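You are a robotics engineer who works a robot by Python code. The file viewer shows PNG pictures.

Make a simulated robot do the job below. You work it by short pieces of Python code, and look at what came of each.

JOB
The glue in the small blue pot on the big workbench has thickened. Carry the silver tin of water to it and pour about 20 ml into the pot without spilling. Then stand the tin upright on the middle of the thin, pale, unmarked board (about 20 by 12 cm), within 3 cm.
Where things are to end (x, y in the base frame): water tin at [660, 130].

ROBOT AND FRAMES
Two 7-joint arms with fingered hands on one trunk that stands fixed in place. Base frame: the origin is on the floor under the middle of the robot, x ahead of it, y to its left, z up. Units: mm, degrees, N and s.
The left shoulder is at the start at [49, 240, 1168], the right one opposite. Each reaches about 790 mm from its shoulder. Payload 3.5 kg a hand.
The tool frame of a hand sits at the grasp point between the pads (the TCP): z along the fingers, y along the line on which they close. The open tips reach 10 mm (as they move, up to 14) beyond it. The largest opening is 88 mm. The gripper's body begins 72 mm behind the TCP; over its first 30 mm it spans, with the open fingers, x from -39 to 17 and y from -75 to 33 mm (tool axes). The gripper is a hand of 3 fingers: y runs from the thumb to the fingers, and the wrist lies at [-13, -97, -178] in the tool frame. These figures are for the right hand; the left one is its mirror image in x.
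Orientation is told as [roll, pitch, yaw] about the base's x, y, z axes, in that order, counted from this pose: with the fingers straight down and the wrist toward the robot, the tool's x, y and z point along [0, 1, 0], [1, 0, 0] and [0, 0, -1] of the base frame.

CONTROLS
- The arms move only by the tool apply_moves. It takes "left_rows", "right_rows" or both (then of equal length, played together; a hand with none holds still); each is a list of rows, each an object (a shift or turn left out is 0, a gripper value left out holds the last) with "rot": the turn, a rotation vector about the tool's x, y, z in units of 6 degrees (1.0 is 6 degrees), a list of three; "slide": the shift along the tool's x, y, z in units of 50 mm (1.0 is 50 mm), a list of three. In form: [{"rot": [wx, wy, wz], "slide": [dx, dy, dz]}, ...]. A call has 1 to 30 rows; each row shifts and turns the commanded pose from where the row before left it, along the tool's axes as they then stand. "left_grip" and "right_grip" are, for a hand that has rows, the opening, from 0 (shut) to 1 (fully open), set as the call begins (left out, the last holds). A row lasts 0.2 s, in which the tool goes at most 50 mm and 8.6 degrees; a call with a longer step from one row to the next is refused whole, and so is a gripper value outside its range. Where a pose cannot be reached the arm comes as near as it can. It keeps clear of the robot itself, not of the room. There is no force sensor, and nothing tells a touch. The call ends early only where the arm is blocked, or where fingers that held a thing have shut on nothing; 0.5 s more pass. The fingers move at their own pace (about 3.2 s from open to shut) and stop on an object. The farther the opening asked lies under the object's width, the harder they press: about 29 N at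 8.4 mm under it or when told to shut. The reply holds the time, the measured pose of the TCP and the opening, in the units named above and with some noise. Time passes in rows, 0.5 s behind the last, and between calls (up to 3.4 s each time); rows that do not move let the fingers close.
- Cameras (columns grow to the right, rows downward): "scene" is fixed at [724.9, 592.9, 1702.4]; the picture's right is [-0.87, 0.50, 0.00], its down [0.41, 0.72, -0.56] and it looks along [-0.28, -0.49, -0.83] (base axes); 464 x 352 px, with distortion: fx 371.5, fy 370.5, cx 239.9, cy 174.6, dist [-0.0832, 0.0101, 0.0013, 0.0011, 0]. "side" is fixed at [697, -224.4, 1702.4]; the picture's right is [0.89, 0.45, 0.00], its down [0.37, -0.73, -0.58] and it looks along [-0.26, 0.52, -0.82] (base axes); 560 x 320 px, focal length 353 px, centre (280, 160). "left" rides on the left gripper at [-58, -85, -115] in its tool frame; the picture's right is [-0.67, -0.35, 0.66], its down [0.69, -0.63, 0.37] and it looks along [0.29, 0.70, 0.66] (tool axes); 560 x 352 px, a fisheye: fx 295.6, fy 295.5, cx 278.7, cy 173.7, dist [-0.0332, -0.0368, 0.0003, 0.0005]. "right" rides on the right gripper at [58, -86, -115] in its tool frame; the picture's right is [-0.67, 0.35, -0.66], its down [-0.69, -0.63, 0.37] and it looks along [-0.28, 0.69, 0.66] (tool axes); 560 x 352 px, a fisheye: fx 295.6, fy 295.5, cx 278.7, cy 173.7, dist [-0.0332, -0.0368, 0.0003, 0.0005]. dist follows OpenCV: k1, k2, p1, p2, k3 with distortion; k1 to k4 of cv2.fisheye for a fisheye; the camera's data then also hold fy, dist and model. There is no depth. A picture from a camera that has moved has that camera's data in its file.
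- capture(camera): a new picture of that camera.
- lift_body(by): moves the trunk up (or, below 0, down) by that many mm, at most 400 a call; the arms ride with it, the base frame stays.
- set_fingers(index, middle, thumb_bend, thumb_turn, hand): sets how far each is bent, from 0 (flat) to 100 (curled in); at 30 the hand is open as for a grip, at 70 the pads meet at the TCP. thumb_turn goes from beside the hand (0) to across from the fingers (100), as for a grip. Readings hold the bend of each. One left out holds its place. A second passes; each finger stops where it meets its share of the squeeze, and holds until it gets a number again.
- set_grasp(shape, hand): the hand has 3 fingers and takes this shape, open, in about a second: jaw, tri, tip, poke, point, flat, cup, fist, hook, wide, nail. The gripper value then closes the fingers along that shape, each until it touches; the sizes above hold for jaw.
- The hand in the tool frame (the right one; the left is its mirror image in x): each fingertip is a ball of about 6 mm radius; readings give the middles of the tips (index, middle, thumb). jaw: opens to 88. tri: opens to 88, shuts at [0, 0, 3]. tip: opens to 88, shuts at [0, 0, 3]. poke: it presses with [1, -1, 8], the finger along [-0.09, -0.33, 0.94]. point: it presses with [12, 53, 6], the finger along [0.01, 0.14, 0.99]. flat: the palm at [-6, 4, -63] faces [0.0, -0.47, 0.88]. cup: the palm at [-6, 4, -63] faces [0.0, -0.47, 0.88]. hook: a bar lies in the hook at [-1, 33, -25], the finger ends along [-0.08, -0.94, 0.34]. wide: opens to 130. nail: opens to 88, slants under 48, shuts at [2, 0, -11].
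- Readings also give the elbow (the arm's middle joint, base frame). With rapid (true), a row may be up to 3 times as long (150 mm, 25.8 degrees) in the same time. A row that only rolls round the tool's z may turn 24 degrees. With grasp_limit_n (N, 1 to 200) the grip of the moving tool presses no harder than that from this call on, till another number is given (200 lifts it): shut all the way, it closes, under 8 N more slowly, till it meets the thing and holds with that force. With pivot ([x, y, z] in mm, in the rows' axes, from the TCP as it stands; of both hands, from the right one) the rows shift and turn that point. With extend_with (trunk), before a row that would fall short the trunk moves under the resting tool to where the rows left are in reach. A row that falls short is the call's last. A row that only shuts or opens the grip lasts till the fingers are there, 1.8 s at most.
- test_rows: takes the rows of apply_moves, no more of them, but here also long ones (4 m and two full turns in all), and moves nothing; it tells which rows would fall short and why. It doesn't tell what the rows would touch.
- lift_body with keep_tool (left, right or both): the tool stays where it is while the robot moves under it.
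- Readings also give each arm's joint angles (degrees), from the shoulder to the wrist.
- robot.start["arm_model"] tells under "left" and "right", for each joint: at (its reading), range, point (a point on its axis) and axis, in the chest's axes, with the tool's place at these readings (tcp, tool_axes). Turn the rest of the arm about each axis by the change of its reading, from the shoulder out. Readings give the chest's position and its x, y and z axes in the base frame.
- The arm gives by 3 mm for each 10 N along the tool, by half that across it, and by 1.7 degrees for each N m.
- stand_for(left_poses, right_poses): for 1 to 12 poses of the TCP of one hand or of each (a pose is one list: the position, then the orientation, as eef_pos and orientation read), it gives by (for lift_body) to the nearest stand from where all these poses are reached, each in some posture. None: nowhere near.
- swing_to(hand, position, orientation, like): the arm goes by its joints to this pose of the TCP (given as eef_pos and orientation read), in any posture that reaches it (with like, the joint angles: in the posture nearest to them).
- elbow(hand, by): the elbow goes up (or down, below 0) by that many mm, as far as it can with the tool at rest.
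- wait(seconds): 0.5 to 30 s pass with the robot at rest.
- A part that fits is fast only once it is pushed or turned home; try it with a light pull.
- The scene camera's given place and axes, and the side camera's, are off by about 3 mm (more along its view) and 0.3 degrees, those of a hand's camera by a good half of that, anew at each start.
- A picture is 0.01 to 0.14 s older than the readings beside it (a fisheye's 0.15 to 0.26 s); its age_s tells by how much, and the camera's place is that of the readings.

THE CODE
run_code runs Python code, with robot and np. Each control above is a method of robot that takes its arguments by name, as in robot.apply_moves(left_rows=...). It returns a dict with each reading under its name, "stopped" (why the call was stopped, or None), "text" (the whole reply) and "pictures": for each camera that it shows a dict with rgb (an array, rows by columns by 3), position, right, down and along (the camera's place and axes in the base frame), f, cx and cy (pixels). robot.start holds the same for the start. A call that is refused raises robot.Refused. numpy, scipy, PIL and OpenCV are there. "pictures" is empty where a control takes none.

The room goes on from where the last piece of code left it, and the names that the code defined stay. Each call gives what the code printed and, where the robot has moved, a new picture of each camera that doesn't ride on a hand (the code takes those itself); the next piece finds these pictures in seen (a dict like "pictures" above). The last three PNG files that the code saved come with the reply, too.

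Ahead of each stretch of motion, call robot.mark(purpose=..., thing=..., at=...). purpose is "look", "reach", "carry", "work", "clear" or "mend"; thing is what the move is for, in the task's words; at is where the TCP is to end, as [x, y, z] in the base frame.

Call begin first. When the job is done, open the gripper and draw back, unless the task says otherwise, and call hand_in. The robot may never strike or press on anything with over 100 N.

Request:
begin()

```text
The code runs in /workdir/runs/start0.
time: 0.0
left_eef_pos: [410.7, 381.6, 1187.5]
left_orientation: [-0.1, 0.1, 0.1]
left_finger_gap: 87.9
left_shape: jaw
left_bend: [30.0, 30.0, 30.0, 97.0]
left_fingertips: [[-4.9, 48.9, 2.3], [8.4, 50.3, 2.8], [-0.1, -50.1, 0.6]]
left_joint angles: [14.1, 103.7, 24.2, 115.1, 125.1, -96.4, 63.6]
left_elbow: [84.9, 526.6, 1252.7]
right_eef_pos: [404.6, 15.1, 1210.8]
right_orientation: [-0.1, 0.1, 0.0]
right_finger_gap: 87.6
right_shape: jaw
right_bend: [30.0, 30.0, 30.0, 97.0]
right_fingertips: [[4.9, 49.0, 2.1], [-9.1, 50.3, 2.9], [0.2, -49.7, 0.7]]
right_joint angles: [138.1, 46.1, -86.4, 109.5, -113.6, 98.1, -117.1]
right_elbow: [271.1, -286.3, 1411.4]
trunk travel left (down, up): [-248.0, 207.0]
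chest position: [7.1, 1.1, 1171.3]
chest axes: [[0.9933, 0.0, -0.116], [-0.0002, 1.0, -0.0015], [0.116, 0.0015, 0.9933]]
at 0 s; pictures: scene, side
```

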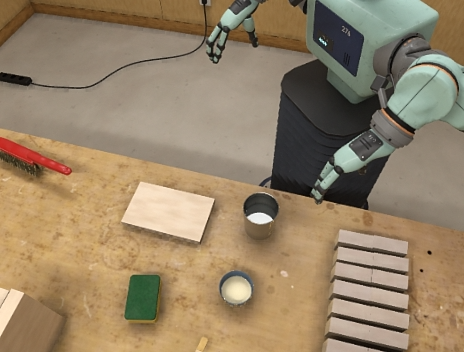

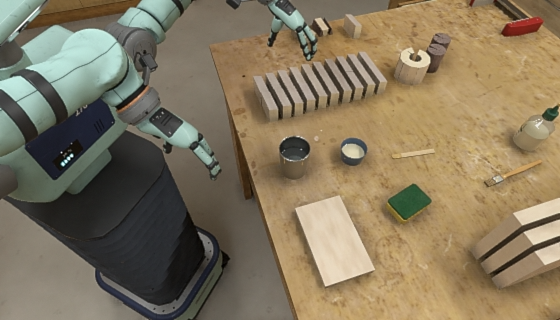

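```python
import cv2, json
from PIL import Image
S=robot.start
print(S.keys())
print(S['arm_model'])
for c,p in S['pictures'].items():
    print(c,{k:v for k,v in p.items() if k!='rgb'})
def save(p,name,box=None,s=3):
    a=p['rgb'] if isinstance(p,dict) else p
    im=Image.fromarray(np.asarray(a).astype(np.uint8))
    if box: im=im.crop(box)
    im=im.resize((int(im.width*s),int(im.height*s)),Image.BICUBIC); im.save(name)
save(S['pictures']['scene'],'a.png',None,3)
save(S['pictures']['side'],'b.png',None,3)
```

```text
dict_keys(['stopped', 'text', 'time', 'left_eef_pos', 'left_orientation', 'left_finger_gap', 'left_shape', 'left_bend', 'left_fingertips', 'left_joint angles', 'left_elbow', 'right_eef_pos', 'right_orientation', 'right_finger_gap', 'right_shape', 'right_bend', 'right_fingertips', 'right_joint angles', 'right_elbow', 'trunk travel left (down, up)', 'chest position', 'chest axes', 'pictures', 'arm_model'])
{'left': {'at': [14.09, 103.74, 24.16, 115.1, 125.09, -96.37, 63.58], 'range': [[-66.0, 170.0], [-23.0, 147.0], [-147.0, 147.0], [2.0, 144.0], [-164.0, 164.0], [-164.0, 164.0], [-172.0, 172.0]], 'point': [[37.3, 171.3, 1.2], [42.1, 238.5, 1.9], [43.4, 326.2, 23.6], [69.0, 526.1, 91.7], [143.4, 498.7, 145.7], [280.2, 390.5, 231.4], [318.3, 390.6, 191.6]], 'axis': [[0.0008, -0.9549, -0.2969], [0.9694, -0.0721, 0.2346], [-0.014, -0.9705, -0.2407], [0.6204, 0.1803, -0.7633], [-0.7042, 0.5565, -0.4409], [-0.9057, -0.3861, -0.1753], [-0.6913, -0.002, 0.7226]], 'slides': [False, False, False, False, False, False, False], 'tcp': [397.3, 378.2, 66.1], 'tool_axes': [[-0.0012, 1.0, 0.0017], [0.9931, 0.001, 0.1172], [0.1172, 0.0018, -0.9931]]}, 'right': {'at': [138.1, 46.12, -86.42, 109.54, -113.62, 98.06, -117.12], 'range': [[-66.0, 170.0], [-23.0, 147.0], [-147.0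, 147.0], [2.0, 144.0], [-164.0, 164.0], [-164.0, 164.0], [-172.0, 172.0]], 'point': [[37.3, -174.7, 0.7], [50.6, -231.9, 33.9], [103.2, -256.3, 103.1], [234.1, -285.9, 268.2], [258.5, -193.6, 277.8], [271.1, -1.4, 251.3], [309.1, -1.3, 211.5]], 'axis': [[-0.0005, -0.9558, 0.2941], [0.7457, -0.1963, -0.6367], [0.5829, -0.2706, 0.7662], [-0.7644, 0.1371, 0.63], [0.0648, 0.9885, -0.1366], [-0.2114, 0.3964, -0.8934], [0.6912, 0.0016, -0.7226]], 'slides': [False, False, False, False, False, False, False], 'tcp': [388.1, 11.6, 86.0], 'tool_axes': [[-0.0003, 1.0, 0.002], [0.9931, 0.0, 0.1171], [0.1171, 0.002, -0.9931]]}}
scene {'position': array([ 724.9,  592.9, 1702.4]), 'right': array([-0.8674,  0.4976,  0.    ]), 'down': array([ 0.4109,  0.7161, -0.5642]), 'along': array([-0.2808, -0.4894, -0.8256]), 'f': 371.5, 'cx': 239.9, 'cy': 174.6, 'fy': 370.5, 'dist': array([-0.0832,  0.0101,  0.0013,  0.0011,  0.    ]), 'model': 'radial', 'age_s': 0.081}
right {'position': array([ 319.9,   73.2, 1324.6]), 'right': array([ 0.3489, -0.6698,  0.6555]), 'down': array([-0.6312, -0.685 , -0.3639]), 'along': array([ 0.6927, -0.2867, -0.6618]), 'f': 295.6, 'cx': 278.7, 'cy': 173.7, 'fy': 295.5, 'dist': array([-0.0332, -0.0368,  0.0003,  0.0005]), 'model': 'fisheye', 'age_s': 0.209}
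left {'position': array([ 326.1,  324. , 1304. ]), 'right': array([-0.3483, -0.6709, -0.6546]), 'down': array([-0.6313,  0.6841, -0.3652]), 'along': array([ 0.6929,  0.286 , -0.6619]), 'f': 295.6, 'cx': 278.7, 'cy': 173.7, 'fy': 295.5, 'dist': array([-0.0332, -0.0368,  0.0003,  0.0005]), 'model': 'fisheye', 'age_s': 0.226}
side {'position': array([ 697. , -224.4, 1702.4]), 'right': array([0.8907, 0.4546, 0.    ]), 'down': array([ 0.3708, -0.7264, -0.5787]), 'along': array([-0.2631,  0.5154, -0.8155]), 'f': 353.1, 'cx': 280.0, 'cy': 160.0, 'age_s': 0.119}
at 0 s; pictures: a.png, b.png
```

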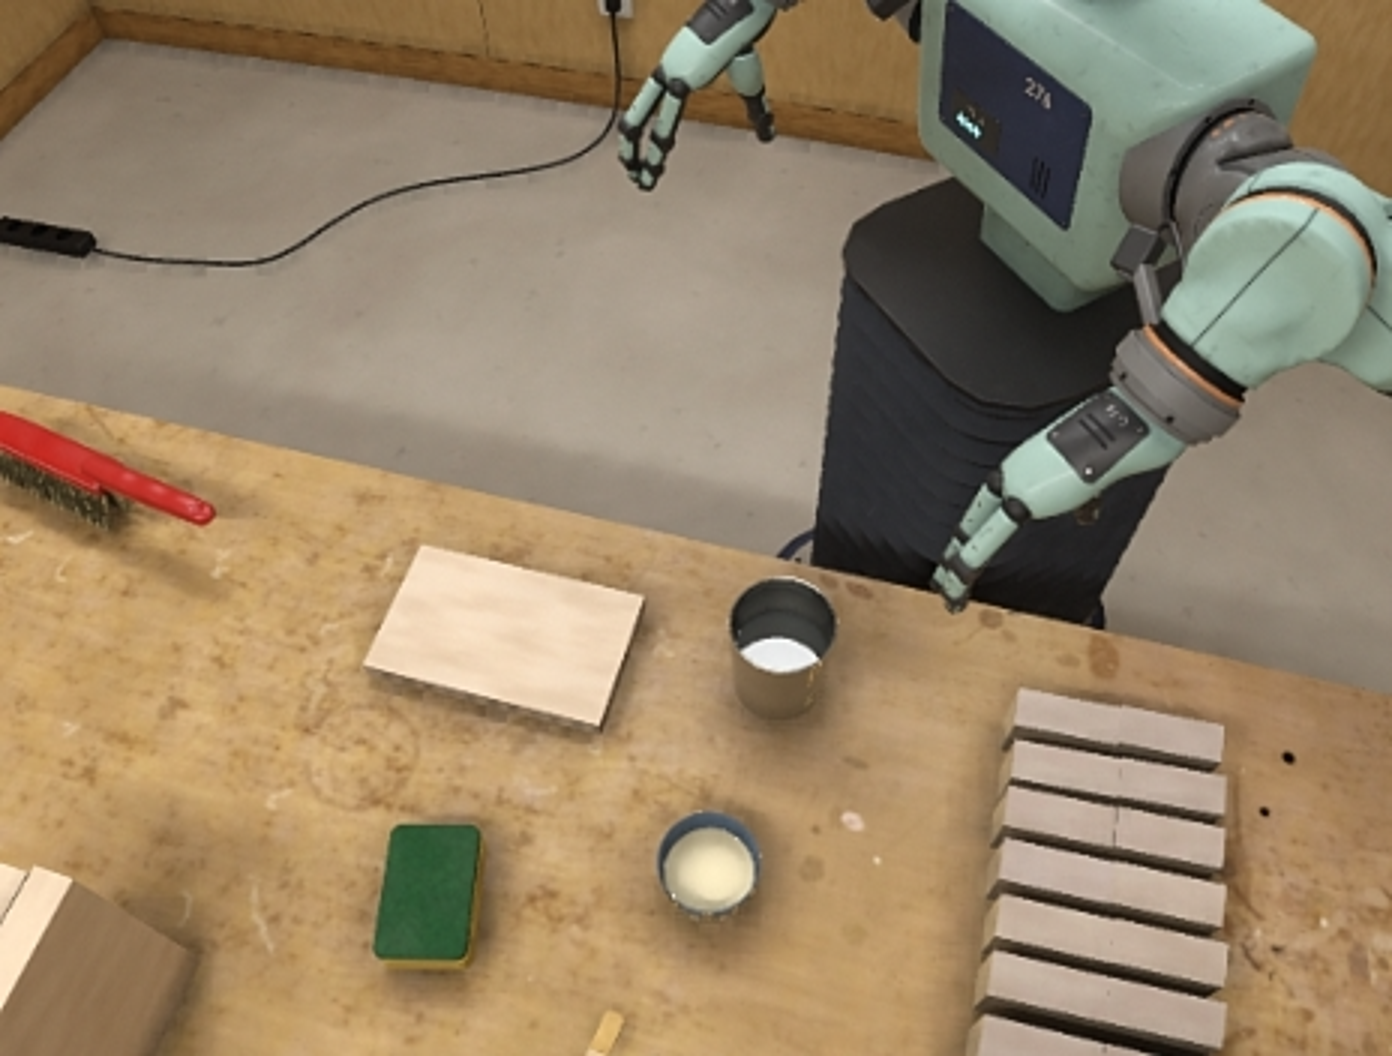

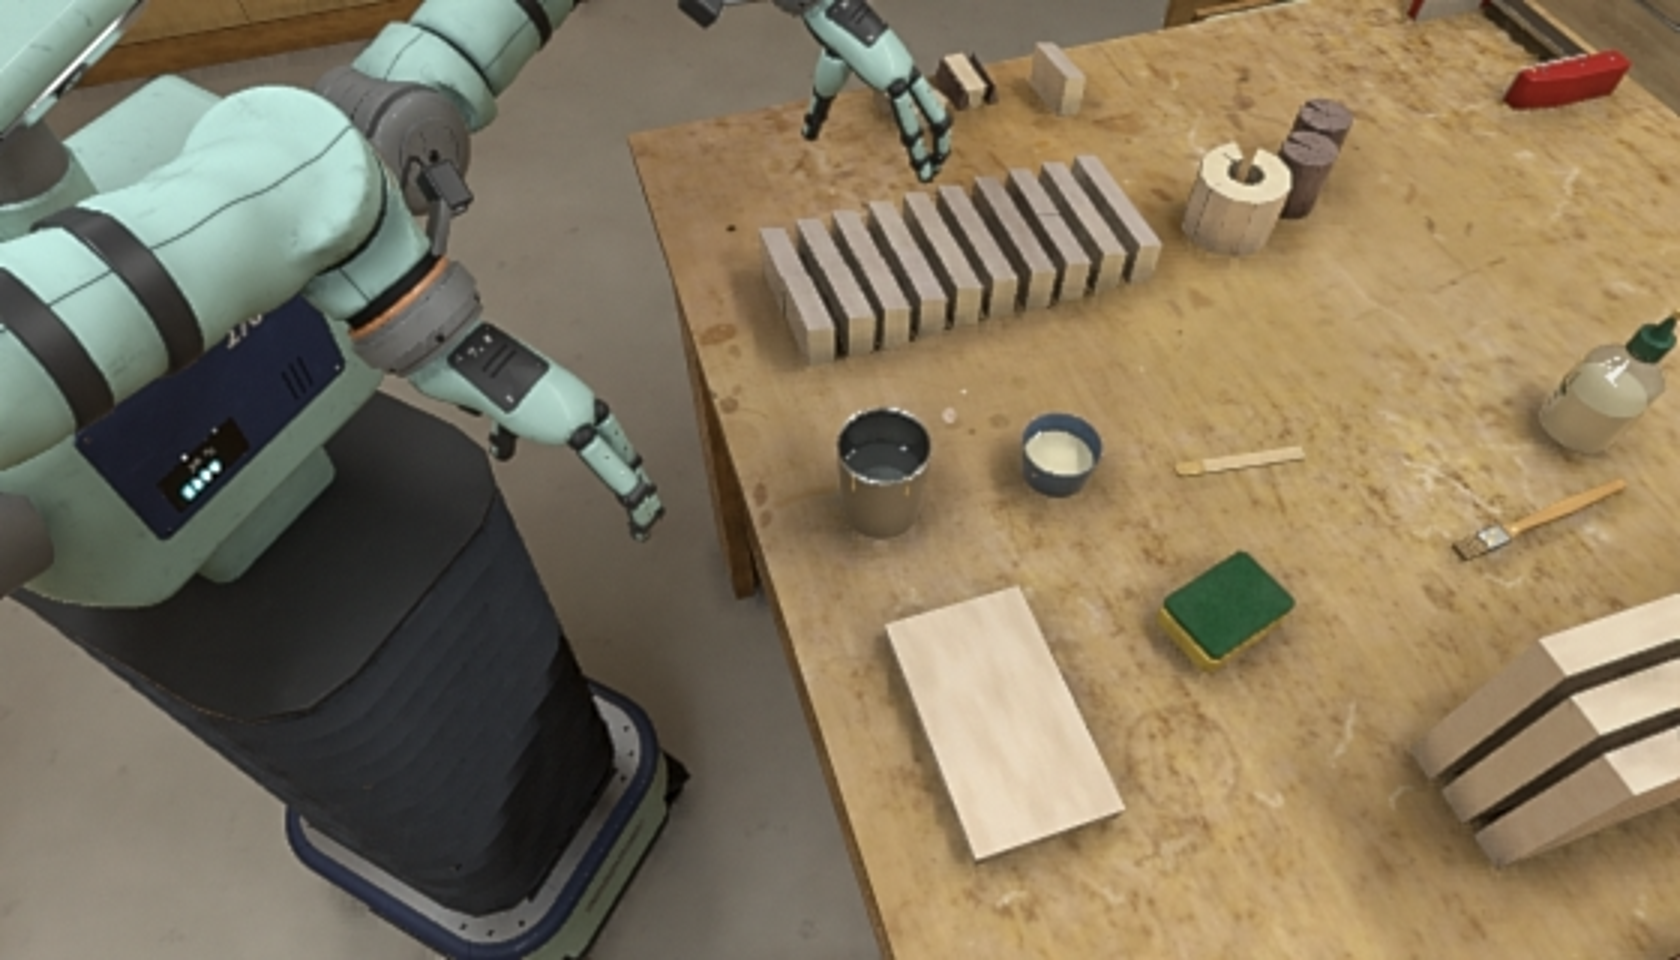

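```python
def cap(c,n=1):
    ps=[]
    for i in range(n):
        r=robot.capture(camera=c); ps.append(r['pictures'][c])
    p=dict(ps[-1]); p['rgb']=np.mean([np.asarray(q['rgb'],float) for q in ps],0)
    for k in ['position','right','down','along']: p[k]=np.mean([q[k] for q in ps],0)
    return p
P0={c:cap(c,6) for c in ['scene','side','left','right']}
print(robot.capture(camera='side')['text'])
def KD(p):
    K=np.array([[p['f'],0,p['cx']],[0,p.get('fy',p['f']),p['cy']],[0,0,1.]])
    return K,np.array(p.get('dist',np.zeros(5)),float)
def Rc(p): return np.array([p['right'],p['down'],p['along']],float)
def proj(p,X):
    X=np.atleast_2d(np.array(X,float)); Xc=(X-p['position'])@Rc(p).T
    K,D=KD(p)
    if p.get('model')=='fisheye':
        r=np.hypot(Xc[:,0],Xc[:,1]); th=np.arctan2(r,Xc[:,2])
        td=th*(1+D[0]*th**2+D[1]*th**4+D[2]*th**6+D[3]*th**8)
        return np.c_[K[0,0]*td*Xc[:,0]/r+K[0,2],K[1,1]*td*Xc[:,1]/r+K[1,2]]
    return cv2.projectPoints(Xc,np.zeros(3),np.zeros(3),K,D)[0].reshape(-1,2)
def ray(p,uv):
    K,D=KD(p); u=np.array(uv,float).reshape(-1,1,2)
    n=(cv2.fisheye.undistortPoints(u,K,D) if p.get('model')=='fisheye' else cv2.undistortPoints(u,K,D)).reshape(-1,2)
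    d=np.c_[n,np.ones(len(n))]@Rc(p)
    return (d/np.linalg.norm(d,axis=1)[:,None]).squeeze()
def onz(p,uv,z):
    d=np.atleast_2d(ray(p,uv)); return (p['position']+d*((z-p['position'][2])/d[:,2])[:,None]).squeeze()
def tri(*a):
    A=np.zeros((3,3));b=np.zeros(3)
    for p,uv in a:
        d=ray(p,uv);M=np.eye(3)-np.outer(d,d);A+=M;b+=M@p['position']
    X=np.linalg.solve(A,b)
    return X,[np.round(proj(p,X)[0]-uv,2) for p,uv in a]
np.set_printoptions(precision=2,suppress=True)
save(P0['scene'],'a.png',(200,180,310,320),8)
save(P0['side'],'b.png',(265,120,385,190),10)
save(np.vstack([P0['left']['rgb'],P0['right']['rgb']]),'c.png',None,2)
for a,b in [((421,546),(978,858)),((644,596),(886,627)),((600,724),(1019,587)),((364,663),(1125,808))]:
    print(tri((P0['scene'],np.array(a)/3-.5),(P0['side'],np.array(b)/3-.5)))
```

```text
taken
(array([686.79,  18.57, 916.44]), [array([ 0.94, -0.41]), array([1.05, 0.59])])
(array([545.64, 156.76, 917.17]), [array([ 0.69, -0.4 ]), array([0.66, 0.4 ])])
(array([628.88, 241.63, 918.57]), [array([ 0.37, -0.2 ]), array([0.32, 0.18])])
(array([768.88, 101.76, 917.83]), [array([ 0.48, -0.19]), array([0.51, 0.25])])
at 0 s; pictures: a.png, b.png, c.png
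```

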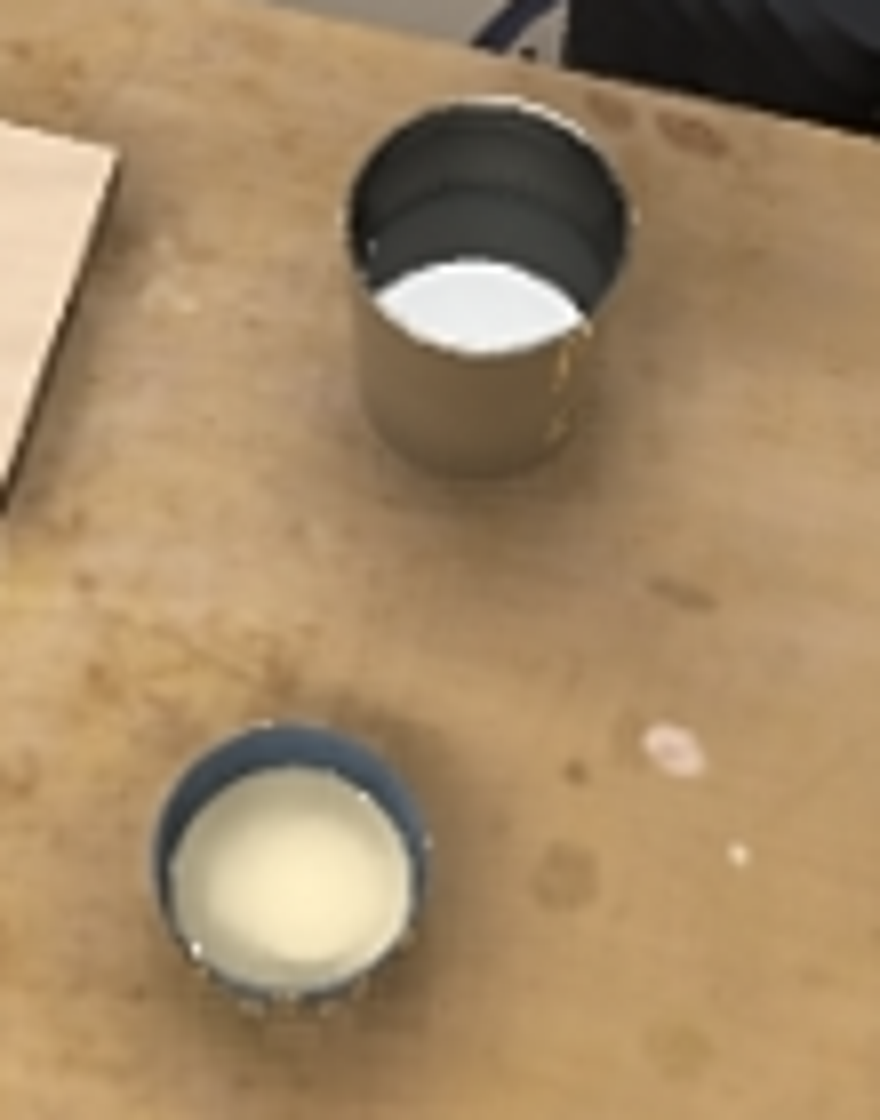

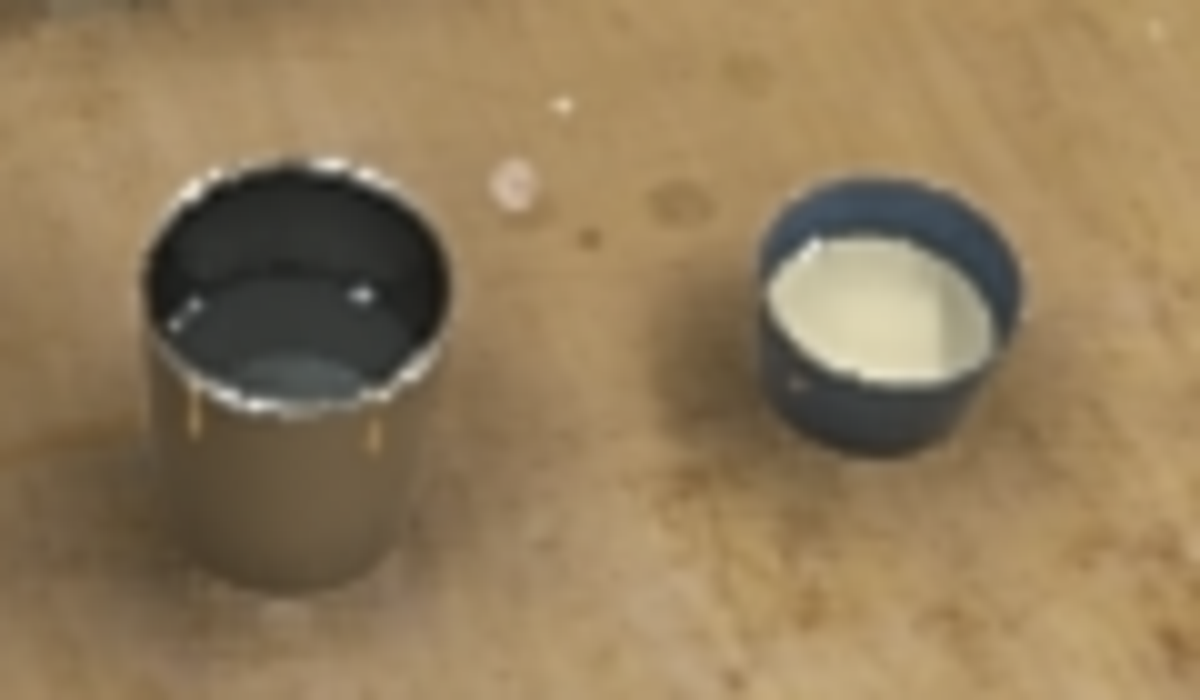

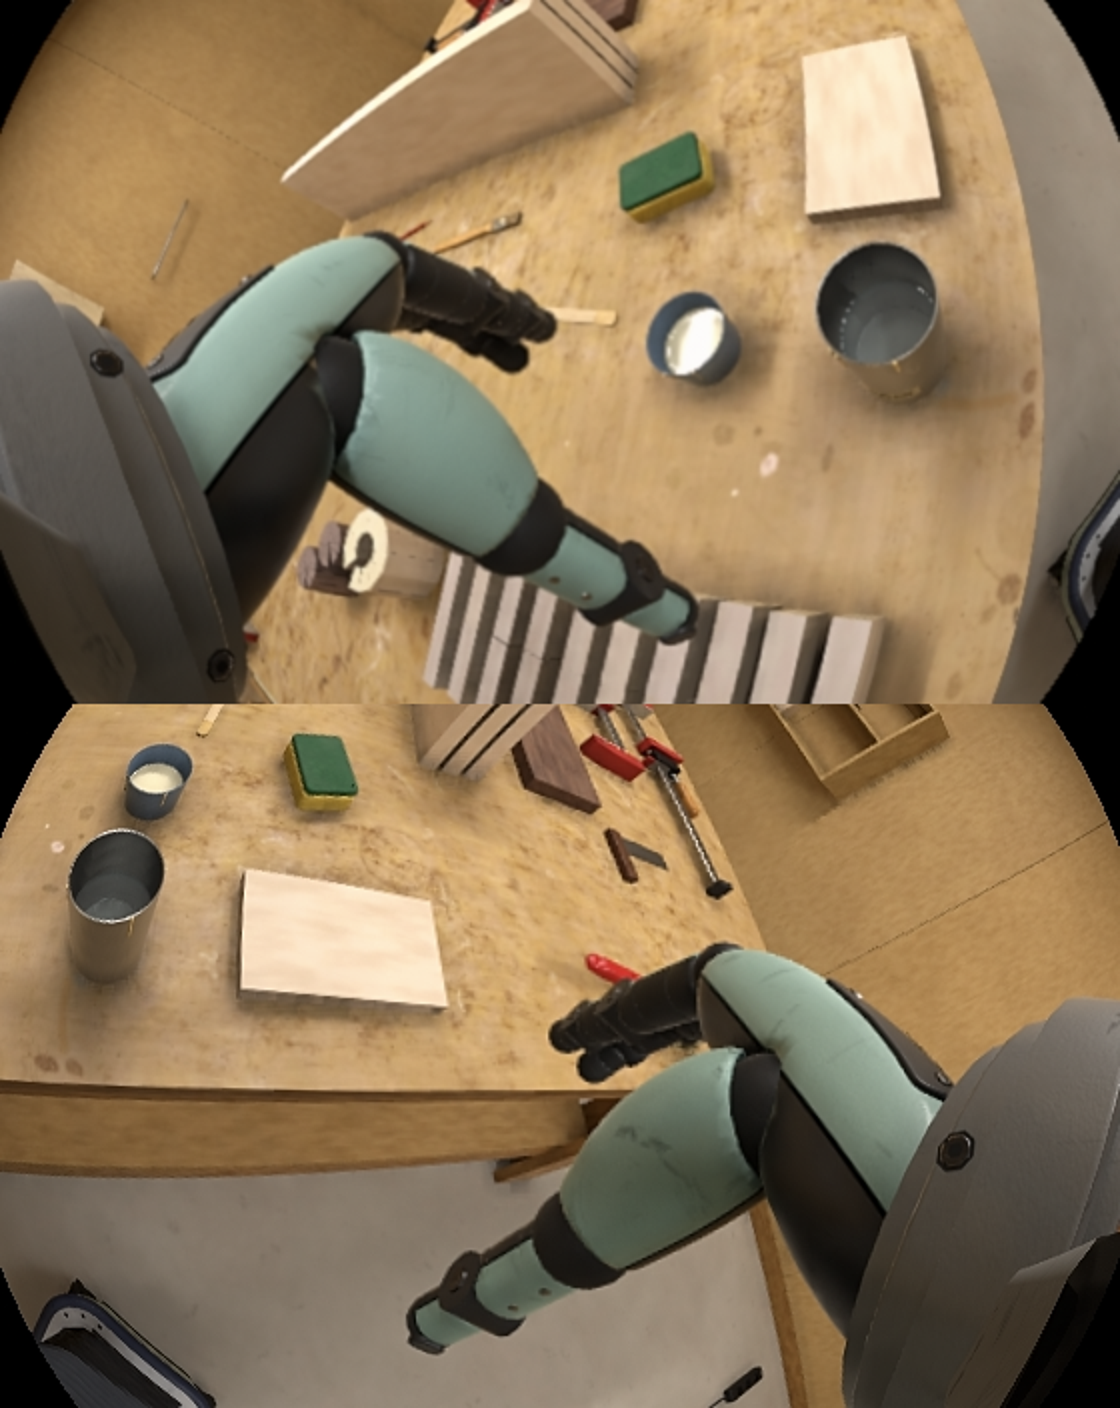

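```python
save(P0['left'],'a.png',(310,105,490,255),7)
save(P0['right'],'b.png',(15,10,135,160),8)
save(P0['side'],'c.png',(265,120,385,290),6)
```

```text
at 0 s; pictures: a.png, b.png, c.png
```

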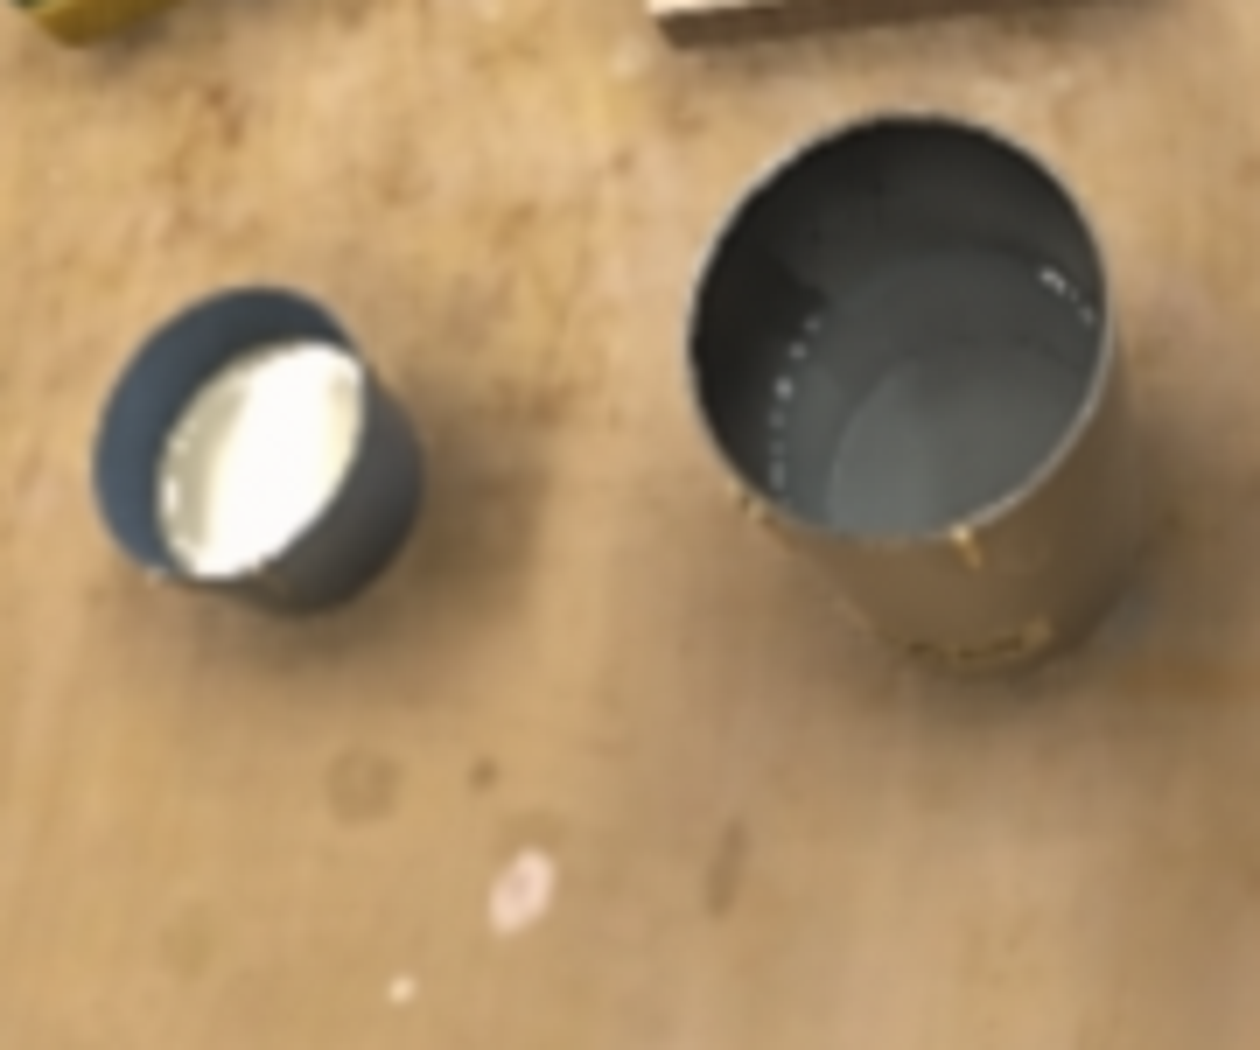

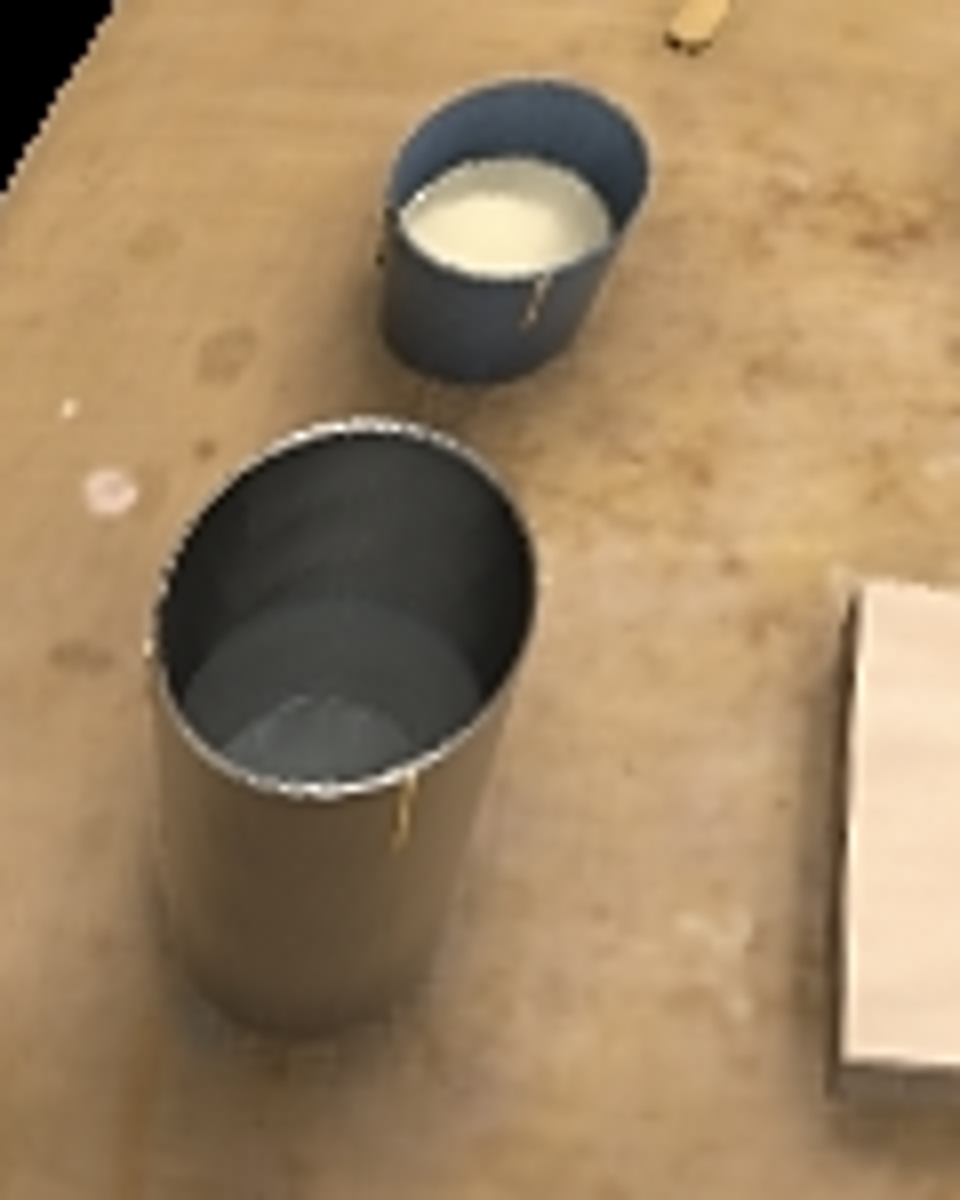

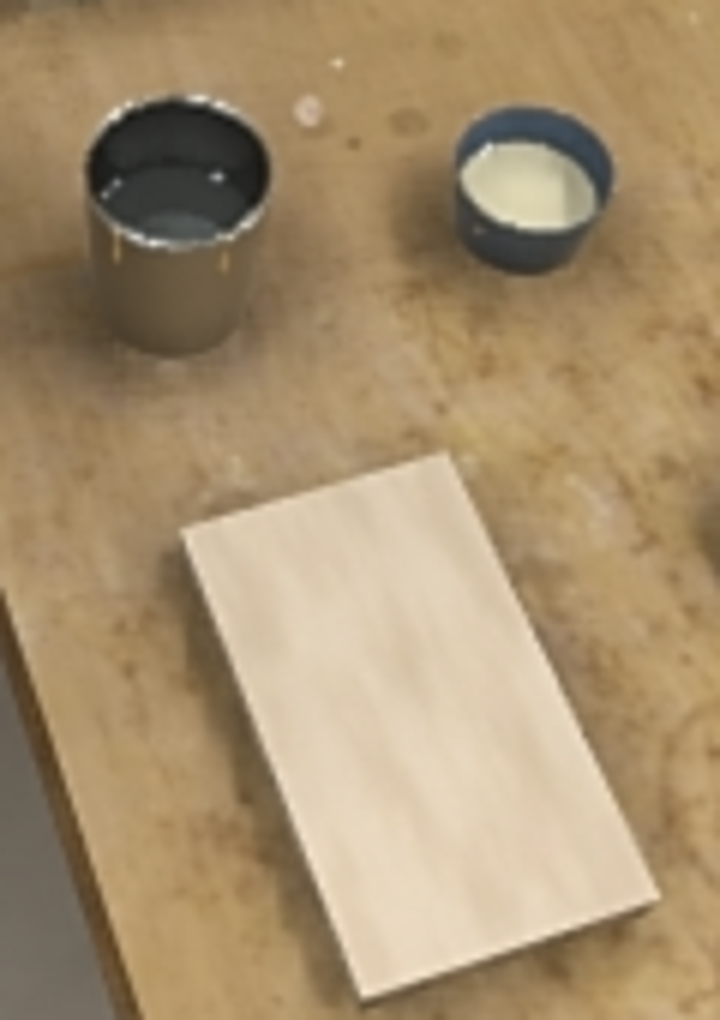

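```python
from scipy.optimize import least_squares, brentq
from scipy.spatial.transform import Rotation as Ro
def cv(pts,o,s): return np.array(pts,float)/s+np.array(o)-.5
sc=lambda p:cv(p,(200,180),8); sd=lambda p:cv(p,(265,120),10); sd6=lambda p:cv(p,(265,120),6)
lf=lambda p:cv(p,(310,105),7); rt=lambda p:cv(p,(15,10),8)
f3=lambda p:cv(p,(0,0),3); l2=lambda p:cv(p,(0,0),2); r2=lambda p:cv(p,(0,-352),2)
pts={
'pink':{'scene':sc((674,750)),'side':sd((514,185)),'left':lf((522,890)),'right':rt((110,492))},
'white':{'scene':sc((738,854)),'side':sd((562,104)),'left':lf((401,989)),'right':rt((69,408))},
'dot':{'scene':sc((575,771)),'side':sd((589,238)),'left':lf((484,773)),'right':rt((205,449))},
'blot':{'scene':sc((566,876)),'side':sd((681,203)),'left':lf((361,785)),'right':rt((227,355))},
'b0':{'scene':f3((421,546)),'side':sd6((363,1000)),'left':l2((907,36)),'right':r2((446,1007))},
'b1':{'scene':sc((119,151)),'side':sd6((181,532)),'left':l2((940,198)),'right':rt((841,1060))},
'b2':{'scene':f3((600,724)),'side':sd6((446,452)),'left':lf((652,14)),'right':rt((863,583))},
'b3':{'scene':f3((364,663)),'side':sd6((660,899)),'left':l2((802,57)),'right':r2((431,901))},
}
circ={
'tinrim':{'scene':sc([(346,220),(372,157),(430,111),(490,101),(550,114),(603,154),(632,220),(618,283),(560,340),(485,355),(420,338),(370,292)]),
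 'side':sd([(145,285),(160,230),(200,187),(260,164),(330,163),(390,187),(435,232),(452,290),(432,352),(385,391),(310,409),(245,403),(190,374),(158,335)]),
 'left':lf([(690,340),(712,250),(770,172),(840,124),(910,111),(990,128),(1060,180),(1100,250),(1110,320),(1088,410),(1030,488),(960,530),(880,543),(800,527),(730,470),(697,400)]),
 'right':rt([(152,640),(175,565),(230,482),(300,437),(370,424),(440,440),(500,485),(538,570),(525,645),(480,718),(410,772),(325,792),(250,778),(185,725)])},
'potrim':{'scene':sc([(154,860),(175,790),(225,740),(290,723),(355,742),(408,792),(428,860),(410,930),(355,983),(290,997),(225,980),(175,930)]),
 'side':sd([(761,275),(780,220),(820,188),(875,178),(940,193),(995,235),(1020,290),(1003,345),(960,378),(900,387),(840,372),(785,330)]),
 'left':lf([(97,470),(115,395),(165,325),(220,292),(270,288),(325,315),(362,380),(358,450),(320,522),(260,570),(205,582),(150,568),(110,525)]),
 'right':rt([(391,205),(410,145),(460,98),(530,80),(590,92),(635,130),(648,175),(625,235),(570,270),(495,283),(440,268),(405,240)])},
'water':{'scene':sc([(385,228),(425,198),(480,187),(540,198),(590,238)]),
 'side':sd([(178,322),(195,304),(240,279),(295,271),(350,281),(400,312)]),
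 'left':lf([(776,470),(777,425),(785,387),(798,351),(813,323),(870,268),(940,247),(1010,255),(1050,277),(1087,316)]),
 'right':rt([(190,685),(230,635),(280,605),(340,595),(400,607),(450,645),(478,690)])},
'glue':{'scene':sc([(174,870),(195,810),(240,775),(290,766),(340,776),(385,815),(410,875)]),
 'side':sd([(770,285),(810,245),(865,235),(920,246),(970,285),(993,325)]),
 'left':lf([(160,500),(175,430),(215,378),(265,350),(315,341),(350,355),(170,545)]),
 'right':rt([(402,215),(440,175),(510,157),(565,170),(600,200),(611,230)])},
'tinbot':{'scene':sc([(375,425),(420,466),(475,479),(530,467),(575,432)]),
 'side':sd([(185,545),(230,580),(290,594),(350,582),(392,545)]),
 'left':lf([(900,655),(980,672),(1050,650),(1110,595),(1143,520)]),
 'right':rt([(185,985),(235,1025),(300,1038),(370,1022),(425,980)])},
'potbot':{'side':sd([(775,410),(820,445),(875,458),(930,446),(965,415)]),
 'left':lf([(260,608),(310,614),(370,585),(410,530),(423,470),(410,425)]),
 'right':rt([(383,330),(415,368),(475,383),(535,370),(570,340)])},
'tinin':{'scene':sc([(378,298),(420,270),(475,259),(535,274),(583,316)]),
 'side':sd([(225,380),(260,360),(295,355),(335,362),(368,382)]),
 'left':lf([(828,510),(838,440),(870,390),(915,358)]),
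 'right':rt([(228,748),(270,712),(325,696),(380,712),(412,745)])},
}
cams=['scene','side','left','right']
def adj(p,d):
    q=dict(p); R=Ro.from_rotvec(np.radians(d[3:])).as_matrix()
    q['position']=p['position']+d[:3]
    for k in ['right','down','along']: q[k]=R@p[k]
    return q
pn=list(pts)
X0=[tri(*[(P0[c],u) for c,u in pts[n].items()])[0] for n in pn]
cn=list(circ)
def unpack(x):
    C={c:adj(P0[c],x[6*i:6*i+6]) for i,c in enumerate(cams)}
    X=x[24:24+3*len(pn)].reshape(-1,3); y=x[24+3*len(pn):]
    tin=y[:2];pot=y[2:4]; zr=y[4:].reshape(-1,2)
    return C,X,tin,pot,dict(zip(cn,zr))
def res(x):
    C,X,tin,pot,zr=unpack(x); r=[]
    for i,c in enumerate(cams):
        k=1 if i<2 else .6
        r+=list(x[6*i:6*i+3]/(2.5*k))+list(x[6*i+3:6*i+6]/(.25*k))
    for n,Xi in zip(pn,X):
        for c,u in pts[n].items(): r+=list((proj(C[c],Xi)[0]-u)/.3)
    zt=X[:4,2].mean()
    r+=list((X[:4,2]-zt)/.2)+list((X[4:,2]-X[4:,2].mean())/.2)
    r+=[(zr['tinbot'][0]-zt)/.3,(zr['potbot'][0]-zt)/.3]
    for n in cn:
        ctr=pot if n in('potrim','glue','potbot') else tin
        for c,u in circ[n].items():
            W=onz(C[c],u,zr[n][0]); dist=np.linalg.norm(W[0]-C[c]['position'])
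            r+=list((np.linalg.norm(W[:,:2]-ctr,axis=1)-zr[n][1])/(dist/C[c]['f']*.45))
    return np.array(r)
x0=np.r_[np.zeros(24),np.ravel(X0),510,290,620,390,1005,36,955,34,960,34,940,32,903,34,903,30,905,33]
sol=least_squares(res,x0,loss='soft_l1')
C0,X,tin,pot,zr=unpack(sol.x)
print(sol.x[:24].reshape(4,6)); print(dict(zip(pn,X))); print(tin,pot,zr); print(np.sqrt(np.mean(sol.fun**2)))
cov=np.linalg.inv(sol.jac.T@sol.jac); print(np.sqrt(np.diag(cov))[-18:])
print('board',X[4:].mean(0))
```

```text
[[ 0.5  -0.27  1.56  0.03 -0.01 -0.06]
 [-0.18  0.35 -1.58 -0.21 -0.32  0.11]
 [-0.02  0.04 -1.9   0.12  0.26  0.01]
 [-0.1  -0.07  1.91 -0.02  0.01 -0.01]]
{'pink': array([499.32, 396.02, 897.67]), 'white': array([500.29, 430.07, 897.7 ]), 'dot': array([526.64, 387.71, 897.72]), 'blot': array([545.13, 411.56, 897.73]), 'b0': array([687.68,  14.71, 913.98]), 'b1': array([545.82, 155.59, 913.98]), 'b2': array([630.01, 239.53, 914.08]), 'b3': array([771.81,  99.33, 914.09])}
[486.94 269.33] [613.4  380.41] {'tinrim': array([991.77,  39.14]), 'potrim': array([938.56,  35.53]), 'water': array([948.98,  35.12]), 'glue': array([916.44,  31.81]), 'tinbot': array([897.76,  34.1 ]), 'potbot': array([897.71,  29.99]), 'tinin': array([914.47,  32.85])}
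0.8230926913664631
[1.23 1.19 1.47 1.42 2.68 0.18 2.97 0.21 3.13 0.58 3.17 0.45 3.15 0.37
 3.15 0.36 3.48 0.94]
board [658.83 127.29 914.03]
at 0 s; pictures: none, as the robot has not moved
```

```python
from PIL import ImageDraw
def ring(c,z,r,n=90):
    t=np.linspace(0,2*np.pi,n); return np.c_[c[0]+r*np.cos(t),c[1]+r*np.sin(t),np.full(n,z)]
def over(p,curves,box,s,gam=1):
    a=255*(np.clip(np.asarray(p['rgb'],float),0,255)/255)**gam
    im=Image.fromarray(a.astype(np.uint8)).crop(box)
    im=im.resize((int(im.width*s),int(im.height*s)),Image.BICUBIC); d=ImageDraw.Draw(im)
    for X_,col in curves:
        for u in (proj(p,X_)+.5-box[:2])*s: d.ellipse([u[0]-1,u[1]-1,u[0]+1,u[1]+1],fill=col)
    return im
def hcat(ims,name):
    W=sum(i.width for i in ims);H=max(i.height for i in ims);o=Image.new('RGB',(W,H));x=0
    for i in ims:o.paste(i,(x,0));x+=i.width
    o.save(name)
cur=[(ring(pot if n in('potrim','glue','potbot') else tin,*zr[n],60),'red') for n in cn if n!='tinin']
cur+=[(ring(tin,898+94*k,34.1+5.4*k,60),'cyan') for k in (.25,.75)]
hcat([over(C0['right'],cur,(25,55,95,150),9),over(C0['side'],cur,(272,130,318,185),15)],'a.png')
print('blocks',tri((C0['scene'],f3((1018,688))),(C0['side'],f3((803,333)))),tri((C0['scene'],f3((1223,725))),(C0['side'],f3((760,230)))))
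print(onz(C0['side'],f3([(1160,242),(1095,155)]),950))
print('edge',onz(C0['side'],f3([(630,135),(760,560),(888,950)]),898))
R0=np.array([[0,1,0],[1,0,0],[0,0,-1.]]).T
def o2R(o): return Ro.from_euler('xyz',o,degrees=True).as_matrix()@R0
def R2o(R): return Ro.from_matrix(R@R0.T).as_euler('xyz',degrees=True)
def Rside(a,p):
    a,p=np.radians([a,p]); z=np.array([np.cos(a)*np.cos(p),np.sin(a)*np.cos(p),-np.sin(p)]); y=np.array([-np.sin(a),np.cos(a),0])
    return np.c_[np.cross(y,z),y,z]
def mkrows(start,poses):
    p,R=start; rows=[]
    for q,Q in poses:
        rows.append({'slide':(R.T@(q-p)/50).tolist(),'rot':(np.degrees(Ro.from_matrix(R.T@Q).as_rotvec())/6).tolist()}); p,R=q,Q
    return rows
def slerp(A,B,s): return A@Ro.from_rotvec(Ro.from_matrix(A.T@B).as_rotvec()*s).as_matrix()
def ease(t): return t*t*(3-2*t)
def bez(P,s):
    P=[np.array(p,float) for p in P]
    while len(P)>1: P=[a*(1-s)+b*s for a,b in zip(P,P[1:])]
    return P[0]
cmd=(np.array(S['left_eef_pos']),o2R(S['left_orientation']))
for a in (-15,-30,-45):
    Rg=Rside(a,15); g=np.r_[tin,950]+10*Rg[:,2]; pre=g-75*Rg[:,2]
    ps=[(bez([cmd[0],pre+[-10,10,60],pre],s),slerp(cmd[1],Rg,s)) for s in np.linspace(0,1,15)[1:]]+[(g,Rg)]
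    h=np.array([np.cos(np.radians(a)),np.sin(np.radians(a)),0])
    ps+=[(g+[0,0,50],Rg),(np.r_[pot,985]-70*h,Rside(a,35)),(np.r_[pot,965]-60*h,Rside(a,72)),(np.r_[pot,1000]-70*h,Rg),(np.array([668,125,1000.]),Rg),(np.array([668,125,964.]),Rg)]
    print(a,robot.test_rows(left_rows=mkrows(cmd,ps)))
```

```text
blocks (array([347.04, 384.66, 947.6 ]), [array([ 0.52, -0.38]), array([0.36, 0.29])]) (array([238.87, 487.94, 952.94]), [array([-0.36,  0.23]), array([-0.26, -0.24])])
[[612.98 663.79 950.  ]
 [506.8  765.99 950.  ]]
edge [[-14.72 613.17 898.  ]
 [417.19 169.95 898.  ]
 [656.12 -66.82 898.  ]]
-15 {'stopped': None, 'text': 'left hand would fall short: row 8, 9, 10, 11, 12, 13, 14, 15, 16, 17, 18, 19, 20, 21 (row 8: joint 1, 4 at its end (1 is at the shoulder); short by 8.0 mm and 4.0 degrees; another posture of the arm reaches the last pose; with extend_with the robot looks for a place from which the rows are in reach)\nleft fingertips at the last pose, as now bent (base frame): [[684.0, 170.0, 971.0], [681.0, 172.0, 957.0], [656.0, 76.0, 966.0]]', 'left hand would fall short': 'row 8, 9, 10, 11, 12, 13, 14, 15, 16, 17, 18, 19, 20, 21 (row 8: joint 1, 4 at its end (1 is at the shoulder); short by 8.0 mm and 4.0 degrees; another posture of the arm reaches the last pose; with extend_with the robot looks for a place from which the rows are in reach)', 'left fingertips at the last pose, as now bent (base frame)': [[684.0, 170.0, 971.0], [681.0, 172.0, 957.0], [656.0, 76.0, 966.0]], 'pictures': {}}
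-30 {'stopped': None, 'text': 'every row is in reach\nleft fingertips at the last pose, as now bent (base frame): [[695.0, 165.0, 971.0], [693.0, 167.0, 957.0], [644.0, 80.0, 966.0]]', 'every row is in reach': '', 'left fingertips at the last pose, as now bent (base frame)': [[695.0, 165.0, 971.0], [693.0, 167.0, 957.0], [644.0, 80.0, 966.0]], 'pictures': {}}
-45 {'stopped': None, 'text': 'every row is in reach\nleft fingertips at the last pose, as now bent (base frame): [[705.0, 156.0, 971.0], [704.0, 159.0, 957.0], [633.0, 88.0, 966.0]]', 'every row is in reach': '', 'left fingertips at the last pose, as now bent (base frame)': [[705.0, 156.0, 971.0], [704.0, 159.0, 957.0], [633.0, 88.0, 966.0]], 'pictures': {}}
at 0 s; pictures: scene, side, a.png
```

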